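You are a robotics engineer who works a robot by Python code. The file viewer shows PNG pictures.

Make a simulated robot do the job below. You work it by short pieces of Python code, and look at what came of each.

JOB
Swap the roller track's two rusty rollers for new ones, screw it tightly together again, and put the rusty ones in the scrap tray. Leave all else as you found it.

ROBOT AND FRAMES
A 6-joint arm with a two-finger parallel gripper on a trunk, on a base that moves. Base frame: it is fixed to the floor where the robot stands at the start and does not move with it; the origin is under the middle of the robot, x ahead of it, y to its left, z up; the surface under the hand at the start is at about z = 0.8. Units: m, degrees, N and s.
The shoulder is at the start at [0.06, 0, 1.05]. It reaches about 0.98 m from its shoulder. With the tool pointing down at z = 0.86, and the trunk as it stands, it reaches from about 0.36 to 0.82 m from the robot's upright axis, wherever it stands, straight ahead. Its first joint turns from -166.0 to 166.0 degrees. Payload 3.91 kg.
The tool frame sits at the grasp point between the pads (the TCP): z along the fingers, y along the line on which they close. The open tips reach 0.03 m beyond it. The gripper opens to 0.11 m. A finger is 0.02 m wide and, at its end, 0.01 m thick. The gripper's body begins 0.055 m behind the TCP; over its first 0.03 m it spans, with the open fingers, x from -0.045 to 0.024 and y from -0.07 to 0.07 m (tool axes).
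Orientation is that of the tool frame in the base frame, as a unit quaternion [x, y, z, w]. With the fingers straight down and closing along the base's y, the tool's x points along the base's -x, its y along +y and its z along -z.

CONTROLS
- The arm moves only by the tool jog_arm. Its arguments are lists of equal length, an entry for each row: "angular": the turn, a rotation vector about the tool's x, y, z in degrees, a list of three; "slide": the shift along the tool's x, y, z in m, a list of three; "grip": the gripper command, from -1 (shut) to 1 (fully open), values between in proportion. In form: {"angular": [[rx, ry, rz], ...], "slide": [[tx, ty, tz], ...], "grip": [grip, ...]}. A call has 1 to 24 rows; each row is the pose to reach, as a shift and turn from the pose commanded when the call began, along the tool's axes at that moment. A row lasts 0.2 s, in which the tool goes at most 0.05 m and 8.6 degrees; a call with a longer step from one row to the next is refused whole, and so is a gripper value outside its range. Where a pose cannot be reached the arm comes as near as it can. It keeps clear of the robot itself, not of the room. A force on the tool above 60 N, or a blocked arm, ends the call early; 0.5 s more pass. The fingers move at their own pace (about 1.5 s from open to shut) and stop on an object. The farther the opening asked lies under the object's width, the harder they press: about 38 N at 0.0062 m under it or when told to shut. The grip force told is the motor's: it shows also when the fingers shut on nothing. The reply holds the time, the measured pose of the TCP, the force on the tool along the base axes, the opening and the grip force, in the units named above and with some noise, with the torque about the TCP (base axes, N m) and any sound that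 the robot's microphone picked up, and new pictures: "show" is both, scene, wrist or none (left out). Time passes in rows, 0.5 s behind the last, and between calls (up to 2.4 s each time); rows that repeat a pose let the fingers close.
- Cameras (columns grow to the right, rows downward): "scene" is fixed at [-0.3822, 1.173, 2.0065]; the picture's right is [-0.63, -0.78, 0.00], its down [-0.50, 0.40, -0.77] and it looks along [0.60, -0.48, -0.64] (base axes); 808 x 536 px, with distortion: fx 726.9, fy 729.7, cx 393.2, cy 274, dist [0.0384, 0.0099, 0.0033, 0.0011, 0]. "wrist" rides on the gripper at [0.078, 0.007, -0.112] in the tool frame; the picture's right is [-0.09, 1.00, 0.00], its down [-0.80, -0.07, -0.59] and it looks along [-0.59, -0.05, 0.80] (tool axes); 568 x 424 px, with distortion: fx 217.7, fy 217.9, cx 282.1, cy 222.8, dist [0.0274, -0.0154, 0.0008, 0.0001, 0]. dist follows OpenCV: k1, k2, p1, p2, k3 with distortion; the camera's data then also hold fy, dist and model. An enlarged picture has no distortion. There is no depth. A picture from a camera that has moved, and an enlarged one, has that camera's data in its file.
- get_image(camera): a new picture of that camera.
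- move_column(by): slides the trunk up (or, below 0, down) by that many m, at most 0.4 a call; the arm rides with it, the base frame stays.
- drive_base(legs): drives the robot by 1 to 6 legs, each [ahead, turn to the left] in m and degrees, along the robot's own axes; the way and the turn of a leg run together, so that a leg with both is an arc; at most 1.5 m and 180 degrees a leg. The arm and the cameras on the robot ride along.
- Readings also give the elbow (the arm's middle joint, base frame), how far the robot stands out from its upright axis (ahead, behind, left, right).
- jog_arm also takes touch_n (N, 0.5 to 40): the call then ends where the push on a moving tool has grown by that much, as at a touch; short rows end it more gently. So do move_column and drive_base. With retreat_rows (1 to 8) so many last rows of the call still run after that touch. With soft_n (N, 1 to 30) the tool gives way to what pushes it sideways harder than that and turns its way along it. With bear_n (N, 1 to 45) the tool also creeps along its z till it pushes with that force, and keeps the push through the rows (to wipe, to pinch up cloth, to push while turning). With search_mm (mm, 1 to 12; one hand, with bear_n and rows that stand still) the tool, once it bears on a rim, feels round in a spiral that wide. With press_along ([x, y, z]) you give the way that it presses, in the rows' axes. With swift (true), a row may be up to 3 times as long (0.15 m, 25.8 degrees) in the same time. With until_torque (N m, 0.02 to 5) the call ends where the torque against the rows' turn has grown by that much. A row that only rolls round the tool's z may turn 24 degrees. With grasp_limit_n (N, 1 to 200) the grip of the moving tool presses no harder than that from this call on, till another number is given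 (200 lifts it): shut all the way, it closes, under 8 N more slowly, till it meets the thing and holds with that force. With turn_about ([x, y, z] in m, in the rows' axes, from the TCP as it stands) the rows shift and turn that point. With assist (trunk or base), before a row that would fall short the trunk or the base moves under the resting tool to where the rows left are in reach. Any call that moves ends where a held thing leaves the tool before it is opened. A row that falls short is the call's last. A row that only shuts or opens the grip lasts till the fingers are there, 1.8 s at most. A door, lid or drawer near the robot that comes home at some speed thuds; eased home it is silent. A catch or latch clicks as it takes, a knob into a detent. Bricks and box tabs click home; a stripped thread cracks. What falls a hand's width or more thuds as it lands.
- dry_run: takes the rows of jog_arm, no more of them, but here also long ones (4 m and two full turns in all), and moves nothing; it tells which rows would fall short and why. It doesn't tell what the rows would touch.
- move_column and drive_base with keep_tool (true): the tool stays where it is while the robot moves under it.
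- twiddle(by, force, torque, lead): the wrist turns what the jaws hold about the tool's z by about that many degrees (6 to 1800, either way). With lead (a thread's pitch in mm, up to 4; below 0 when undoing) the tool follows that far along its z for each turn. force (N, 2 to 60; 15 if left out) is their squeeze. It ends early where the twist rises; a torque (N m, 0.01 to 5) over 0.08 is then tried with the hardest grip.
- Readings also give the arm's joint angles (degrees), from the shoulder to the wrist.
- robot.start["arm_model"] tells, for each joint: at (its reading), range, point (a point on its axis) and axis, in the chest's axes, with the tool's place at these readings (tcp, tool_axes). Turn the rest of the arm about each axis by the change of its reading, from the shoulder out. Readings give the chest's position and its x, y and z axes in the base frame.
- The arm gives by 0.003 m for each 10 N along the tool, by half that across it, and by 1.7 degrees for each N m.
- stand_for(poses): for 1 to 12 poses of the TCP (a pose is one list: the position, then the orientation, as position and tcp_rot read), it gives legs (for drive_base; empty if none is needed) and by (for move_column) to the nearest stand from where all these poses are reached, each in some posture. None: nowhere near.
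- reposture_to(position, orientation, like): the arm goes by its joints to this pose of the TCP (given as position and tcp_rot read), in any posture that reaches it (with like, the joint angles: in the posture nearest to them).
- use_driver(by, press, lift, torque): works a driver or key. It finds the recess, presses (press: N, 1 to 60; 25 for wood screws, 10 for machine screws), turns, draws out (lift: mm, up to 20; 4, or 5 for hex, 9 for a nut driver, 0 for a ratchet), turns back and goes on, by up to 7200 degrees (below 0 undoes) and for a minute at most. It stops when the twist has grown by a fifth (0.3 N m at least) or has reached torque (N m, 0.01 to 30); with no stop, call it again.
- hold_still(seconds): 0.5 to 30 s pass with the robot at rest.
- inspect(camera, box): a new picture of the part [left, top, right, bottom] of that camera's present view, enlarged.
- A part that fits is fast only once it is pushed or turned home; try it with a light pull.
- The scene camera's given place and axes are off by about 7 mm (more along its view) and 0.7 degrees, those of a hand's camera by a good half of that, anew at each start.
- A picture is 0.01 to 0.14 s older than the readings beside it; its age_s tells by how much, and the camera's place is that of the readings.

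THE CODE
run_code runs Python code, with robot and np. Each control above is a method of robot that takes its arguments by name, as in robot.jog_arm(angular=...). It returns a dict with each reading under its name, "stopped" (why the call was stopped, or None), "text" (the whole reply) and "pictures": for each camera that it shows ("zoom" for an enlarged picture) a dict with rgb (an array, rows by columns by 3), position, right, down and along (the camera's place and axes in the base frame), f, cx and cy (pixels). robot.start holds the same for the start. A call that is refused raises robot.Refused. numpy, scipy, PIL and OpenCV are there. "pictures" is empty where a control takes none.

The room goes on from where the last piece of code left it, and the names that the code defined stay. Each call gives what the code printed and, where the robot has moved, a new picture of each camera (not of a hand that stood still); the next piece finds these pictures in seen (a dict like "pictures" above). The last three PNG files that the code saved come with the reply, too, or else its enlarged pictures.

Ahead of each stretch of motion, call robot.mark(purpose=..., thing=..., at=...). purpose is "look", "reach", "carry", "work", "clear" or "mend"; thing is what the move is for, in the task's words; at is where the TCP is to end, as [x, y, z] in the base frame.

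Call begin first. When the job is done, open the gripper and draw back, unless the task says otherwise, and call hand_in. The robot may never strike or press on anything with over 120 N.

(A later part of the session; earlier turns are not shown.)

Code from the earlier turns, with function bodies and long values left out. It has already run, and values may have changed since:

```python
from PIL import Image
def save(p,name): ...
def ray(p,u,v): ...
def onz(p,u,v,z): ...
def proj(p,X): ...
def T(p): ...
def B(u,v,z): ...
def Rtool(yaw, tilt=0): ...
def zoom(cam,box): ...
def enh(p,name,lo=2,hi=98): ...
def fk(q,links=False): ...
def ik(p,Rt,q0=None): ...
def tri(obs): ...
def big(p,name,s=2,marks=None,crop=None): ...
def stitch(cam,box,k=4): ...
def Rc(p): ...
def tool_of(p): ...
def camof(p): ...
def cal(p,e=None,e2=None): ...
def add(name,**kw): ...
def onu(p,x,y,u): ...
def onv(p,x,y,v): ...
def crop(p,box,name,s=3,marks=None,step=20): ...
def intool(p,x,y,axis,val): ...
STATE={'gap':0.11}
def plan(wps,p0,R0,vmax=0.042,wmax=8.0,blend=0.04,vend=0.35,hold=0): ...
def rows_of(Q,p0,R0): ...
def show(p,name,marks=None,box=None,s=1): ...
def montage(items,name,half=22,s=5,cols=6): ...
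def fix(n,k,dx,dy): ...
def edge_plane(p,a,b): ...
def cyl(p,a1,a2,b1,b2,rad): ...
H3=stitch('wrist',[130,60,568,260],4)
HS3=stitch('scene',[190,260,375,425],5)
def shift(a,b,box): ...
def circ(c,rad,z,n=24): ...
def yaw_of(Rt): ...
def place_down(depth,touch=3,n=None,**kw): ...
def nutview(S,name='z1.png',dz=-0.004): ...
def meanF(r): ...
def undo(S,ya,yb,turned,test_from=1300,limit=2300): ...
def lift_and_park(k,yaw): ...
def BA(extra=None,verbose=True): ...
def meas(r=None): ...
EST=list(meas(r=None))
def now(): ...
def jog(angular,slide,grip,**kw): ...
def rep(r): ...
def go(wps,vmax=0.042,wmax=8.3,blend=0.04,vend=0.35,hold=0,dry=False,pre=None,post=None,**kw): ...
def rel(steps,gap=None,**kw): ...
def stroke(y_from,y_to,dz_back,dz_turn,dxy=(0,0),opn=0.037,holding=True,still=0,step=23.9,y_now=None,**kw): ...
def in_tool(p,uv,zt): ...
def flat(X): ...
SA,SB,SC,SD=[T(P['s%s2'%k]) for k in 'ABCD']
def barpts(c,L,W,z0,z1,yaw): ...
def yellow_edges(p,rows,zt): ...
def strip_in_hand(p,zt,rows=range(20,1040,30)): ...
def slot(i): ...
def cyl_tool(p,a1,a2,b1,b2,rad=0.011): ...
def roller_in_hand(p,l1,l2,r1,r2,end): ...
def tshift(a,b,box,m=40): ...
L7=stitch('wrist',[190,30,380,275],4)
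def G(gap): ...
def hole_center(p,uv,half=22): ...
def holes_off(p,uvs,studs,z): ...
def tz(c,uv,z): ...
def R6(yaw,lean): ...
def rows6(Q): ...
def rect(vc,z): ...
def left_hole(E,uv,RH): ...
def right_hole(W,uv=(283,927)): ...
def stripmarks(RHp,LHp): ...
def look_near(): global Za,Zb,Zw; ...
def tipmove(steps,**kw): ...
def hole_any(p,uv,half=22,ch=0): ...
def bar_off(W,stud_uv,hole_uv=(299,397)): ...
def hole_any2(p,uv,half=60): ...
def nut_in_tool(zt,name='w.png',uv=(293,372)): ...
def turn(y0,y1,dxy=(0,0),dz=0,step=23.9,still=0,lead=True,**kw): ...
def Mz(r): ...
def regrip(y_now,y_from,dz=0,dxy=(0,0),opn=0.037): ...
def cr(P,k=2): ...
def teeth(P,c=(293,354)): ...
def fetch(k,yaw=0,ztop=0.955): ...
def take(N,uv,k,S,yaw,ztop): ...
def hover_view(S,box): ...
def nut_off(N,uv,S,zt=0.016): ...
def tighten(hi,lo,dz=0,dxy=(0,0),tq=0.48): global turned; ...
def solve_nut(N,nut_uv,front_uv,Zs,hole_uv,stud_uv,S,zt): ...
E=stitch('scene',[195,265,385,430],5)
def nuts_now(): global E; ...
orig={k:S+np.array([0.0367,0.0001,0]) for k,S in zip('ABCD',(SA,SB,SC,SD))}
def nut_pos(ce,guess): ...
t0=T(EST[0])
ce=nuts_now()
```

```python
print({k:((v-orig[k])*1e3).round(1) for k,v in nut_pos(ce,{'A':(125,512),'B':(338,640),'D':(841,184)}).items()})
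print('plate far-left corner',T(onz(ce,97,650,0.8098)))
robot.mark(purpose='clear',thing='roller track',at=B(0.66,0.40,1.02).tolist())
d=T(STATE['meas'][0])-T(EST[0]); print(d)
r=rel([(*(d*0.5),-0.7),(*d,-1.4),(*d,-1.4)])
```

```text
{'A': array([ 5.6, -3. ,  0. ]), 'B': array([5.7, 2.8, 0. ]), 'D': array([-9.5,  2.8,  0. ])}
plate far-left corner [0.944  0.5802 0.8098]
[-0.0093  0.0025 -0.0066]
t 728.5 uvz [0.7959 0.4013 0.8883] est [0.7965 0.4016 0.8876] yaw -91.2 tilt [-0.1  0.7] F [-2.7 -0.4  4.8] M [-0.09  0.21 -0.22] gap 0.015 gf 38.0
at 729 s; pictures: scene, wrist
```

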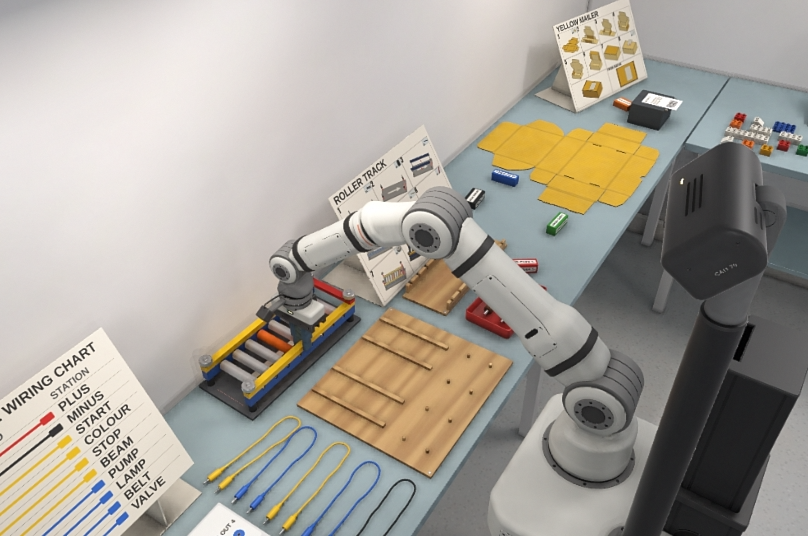

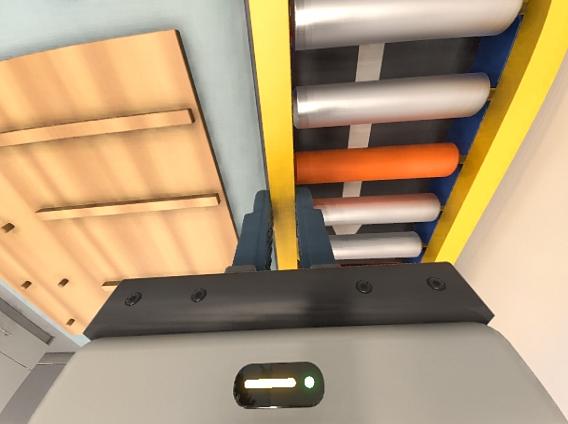

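```python
t0=T(EST[0])
r=go([(t0[0],t0[1],0.95,-89,0.032),(0.66,0.40,1.03,-25,0.11)],pre=0.028,blend=0.025,vmax=0.036,vend=0.4)
F1_=stitch('scene',[180,255,385,430],5); Image.fromarray(F1_['rgb']).save('a.png')
F2_=stitch('wrist',[150,120,568,280],3); Image.fromarray(F2_['rgb']).save('b.png')
F3_=stitch('scene',[395,230,570,350],5); Image.fromarray(F3_['rgb']).save('c.png')
```

```text
t 732.2 uvz [0.6579 0.4007 1.0294] est [0.6586 0.4004 1.0296] yaw -24.9 tilt [ 0.1 -0. ] F [-0.3 -0.1 -0.1] M [0.02 0.02 0.02] gap 0.1104 gf 0.1
at 732 s; pictures: scene, wrist, a.png, b.png, c.png
```

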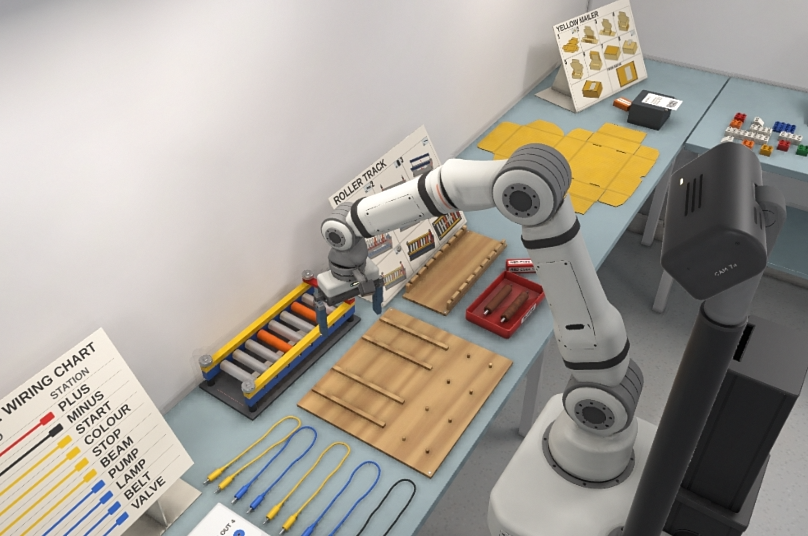

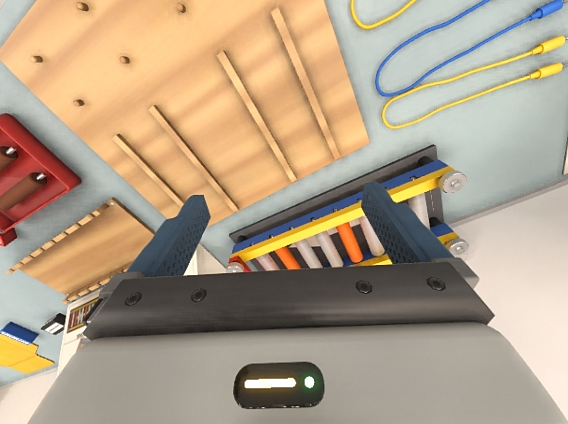

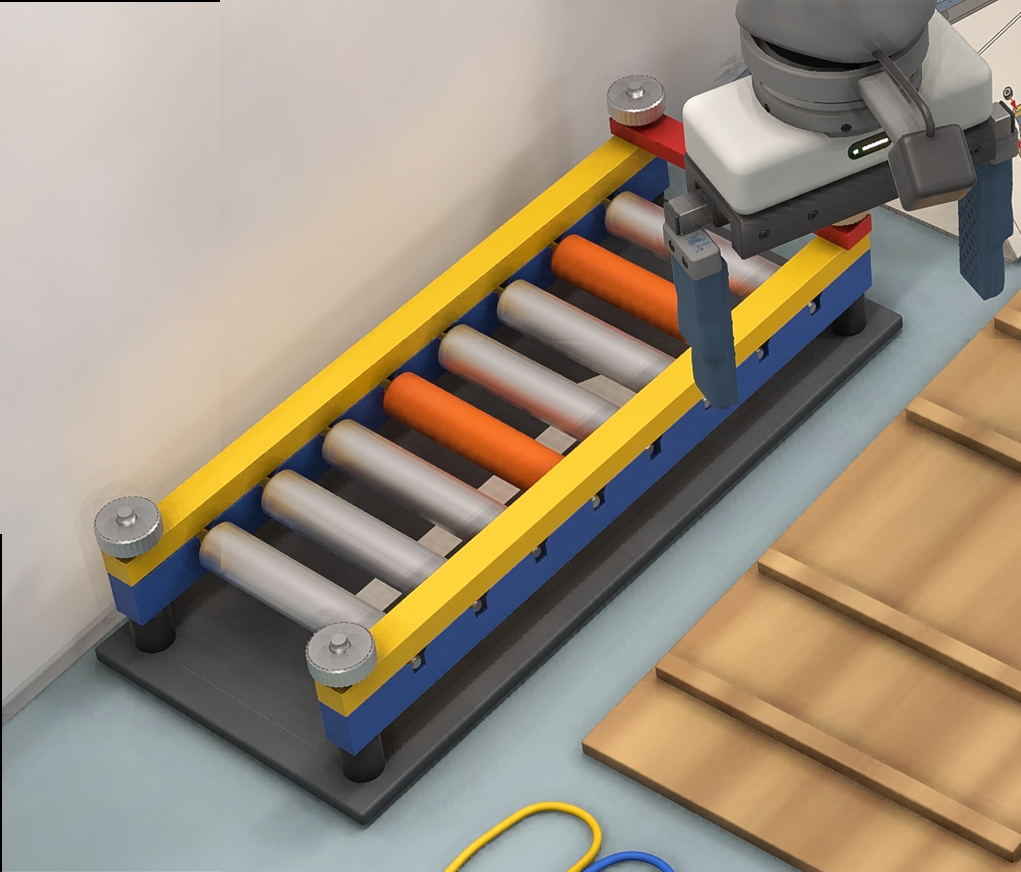

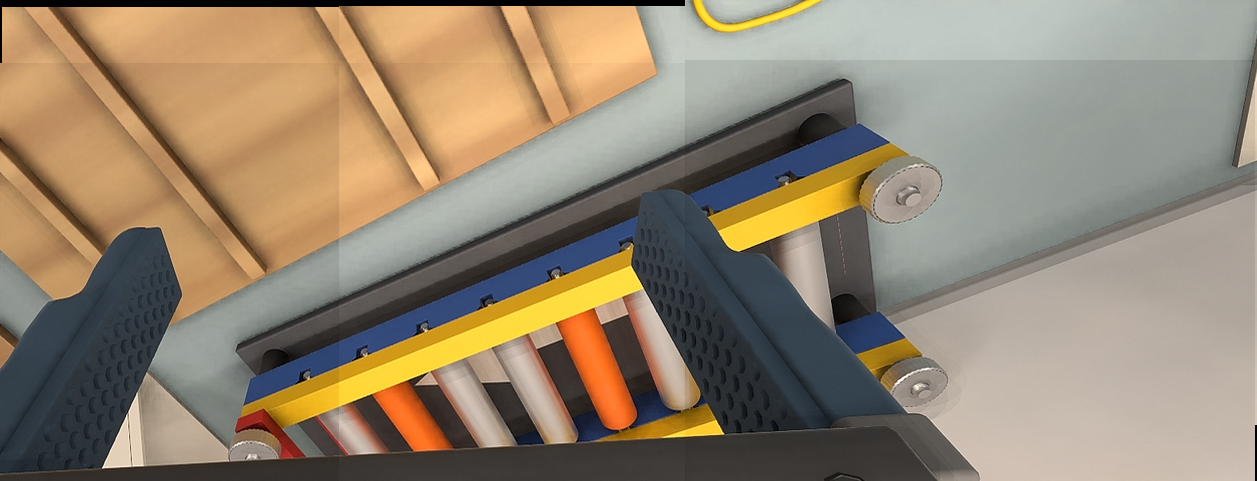

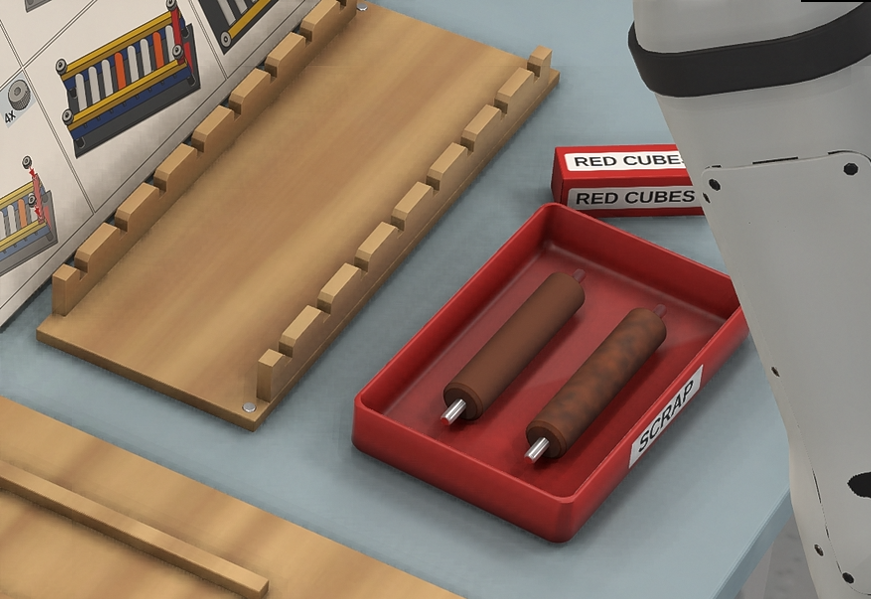

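```python
S0=np.asarray(robot.start['pictures']['scene']['rgb']).astype('uint8'); S1=np.asarray(robot.get_image(camera='scene')['pictures']['scene']['rgb']).astype('uint8')
Image.fromarray(np.vstack([S0,S1])).save('a.png')
Image.fromarray(stitch('scene',[205,300,335,390],6)['rgb']).save('b.png')
```

```text
at 732 s; pictures: a.png, b.png
```

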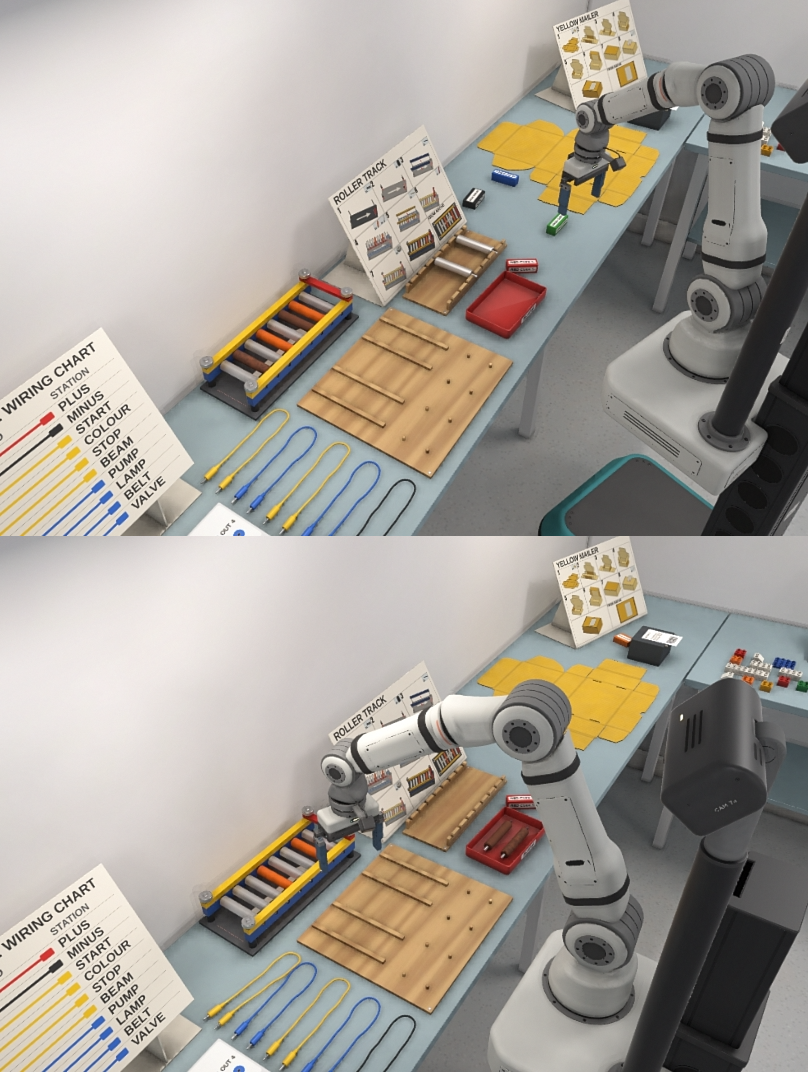

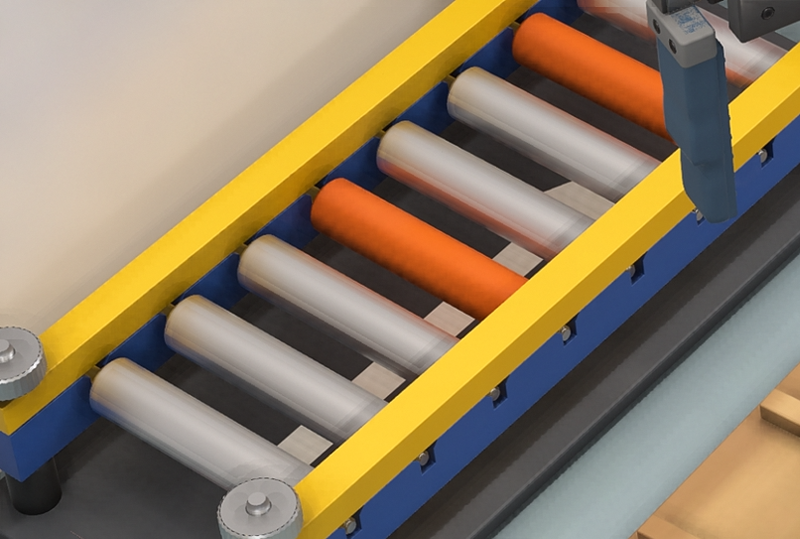

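```python
Image.fromarray(H3['rgb']).save('a.png')
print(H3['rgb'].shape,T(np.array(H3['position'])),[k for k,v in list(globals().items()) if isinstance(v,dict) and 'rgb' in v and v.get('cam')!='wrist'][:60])
Image.fromarray(HS3['rgb']).save('b.png')
Image.fromarray(L7['rgb']).save('c.png')
```

```text
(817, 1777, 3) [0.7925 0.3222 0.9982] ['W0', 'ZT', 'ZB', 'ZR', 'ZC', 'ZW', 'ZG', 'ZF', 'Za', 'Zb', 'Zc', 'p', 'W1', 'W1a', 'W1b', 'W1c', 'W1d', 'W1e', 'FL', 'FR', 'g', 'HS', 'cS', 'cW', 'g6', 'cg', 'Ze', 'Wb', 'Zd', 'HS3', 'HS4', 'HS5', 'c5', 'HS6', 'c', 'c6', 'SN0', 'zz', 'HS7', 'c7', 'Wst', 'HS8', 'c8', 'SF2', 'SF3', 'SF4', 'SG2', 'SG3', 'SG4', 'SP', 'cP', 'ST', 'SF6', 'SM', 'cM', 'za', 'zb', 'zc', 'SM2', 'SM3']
at 732 s; pictures: a.png, b.png, c.png
```

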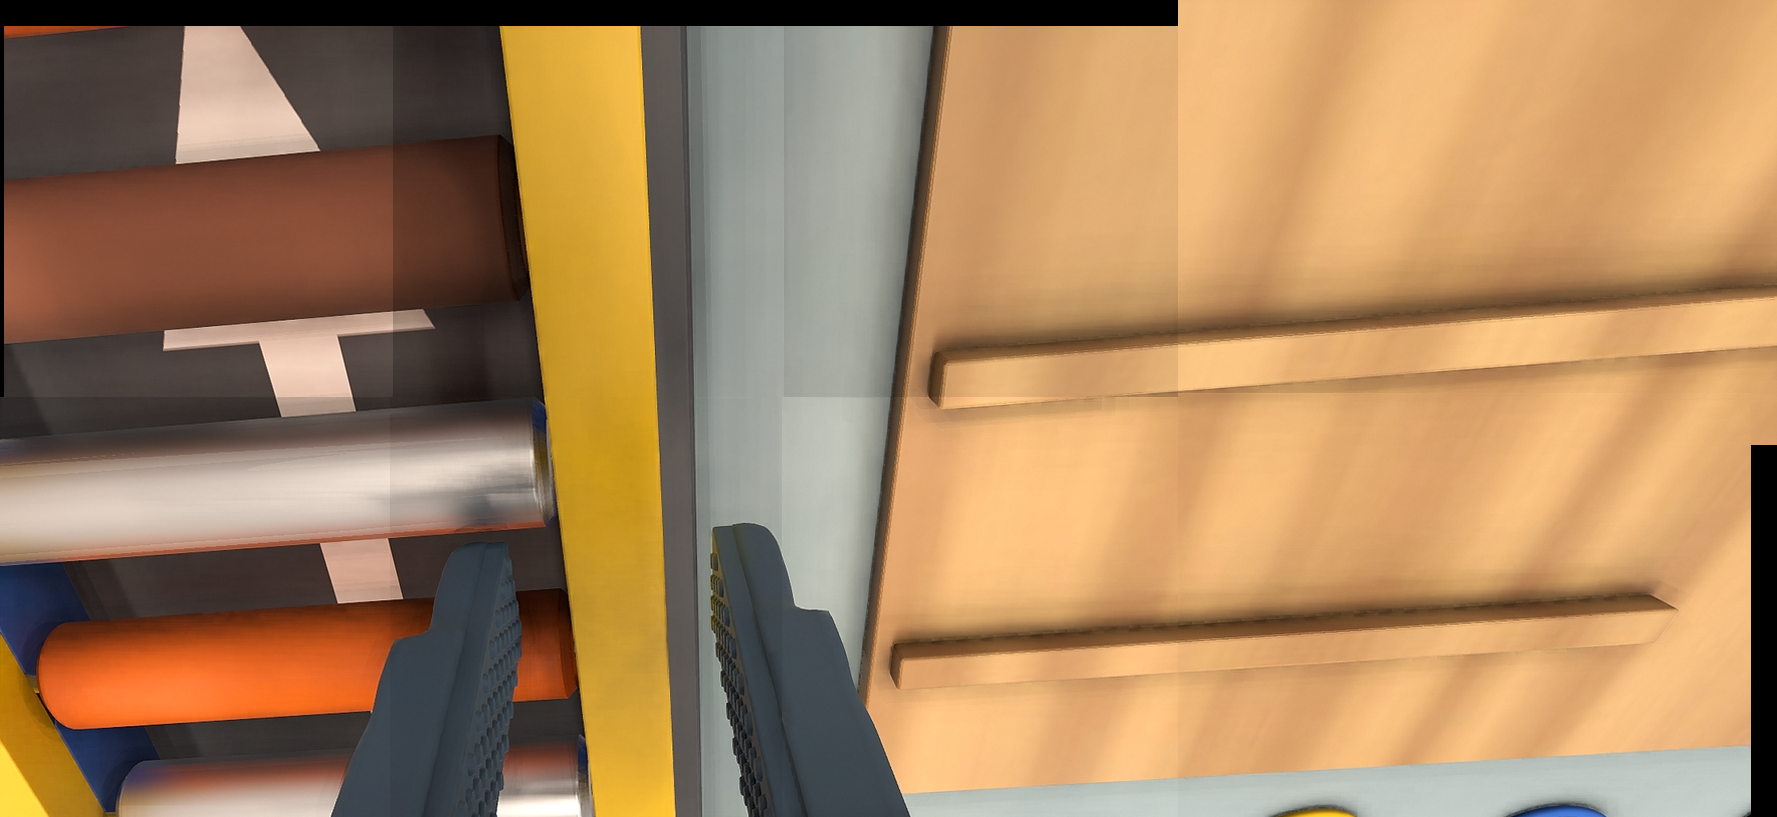

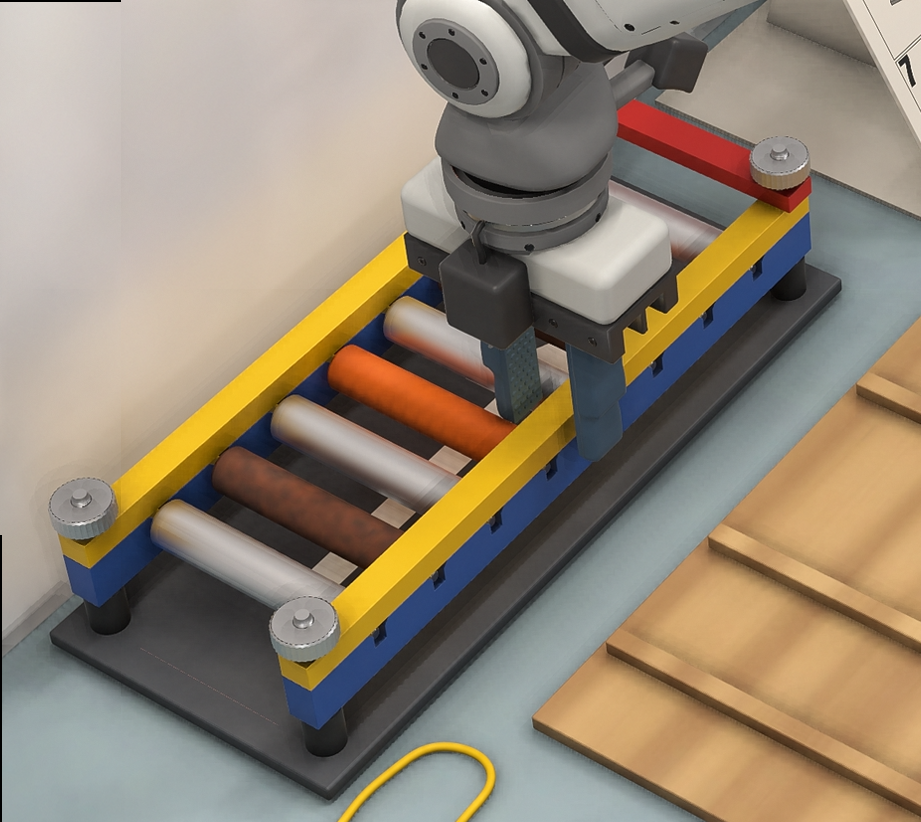

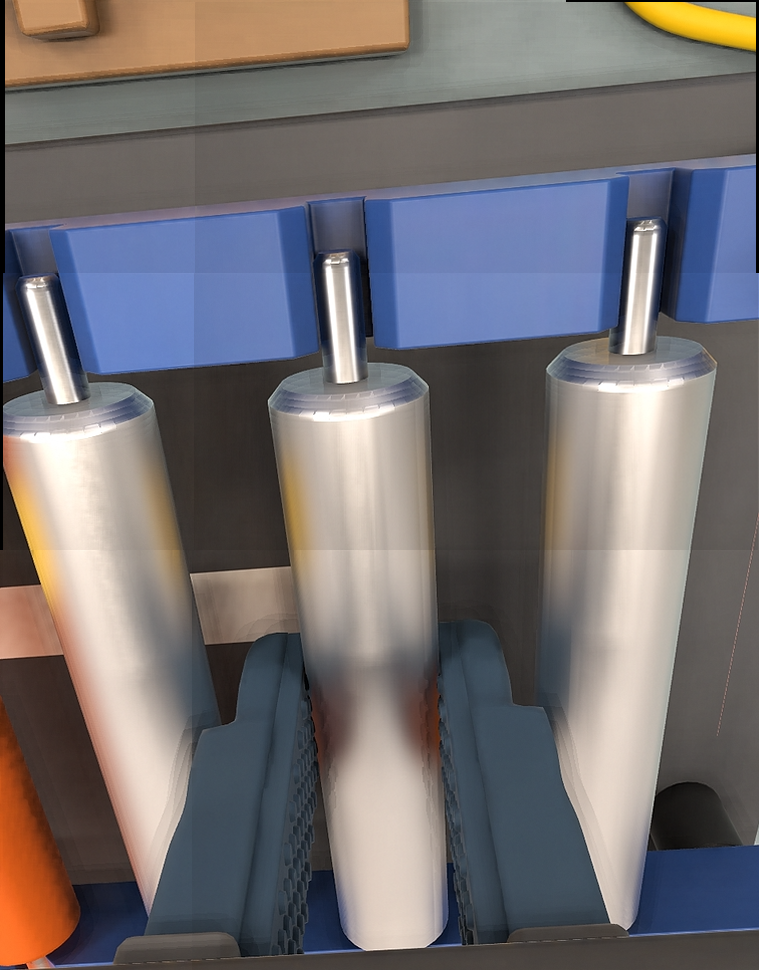

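Request:
hand_in()

```text
Handed in.
```

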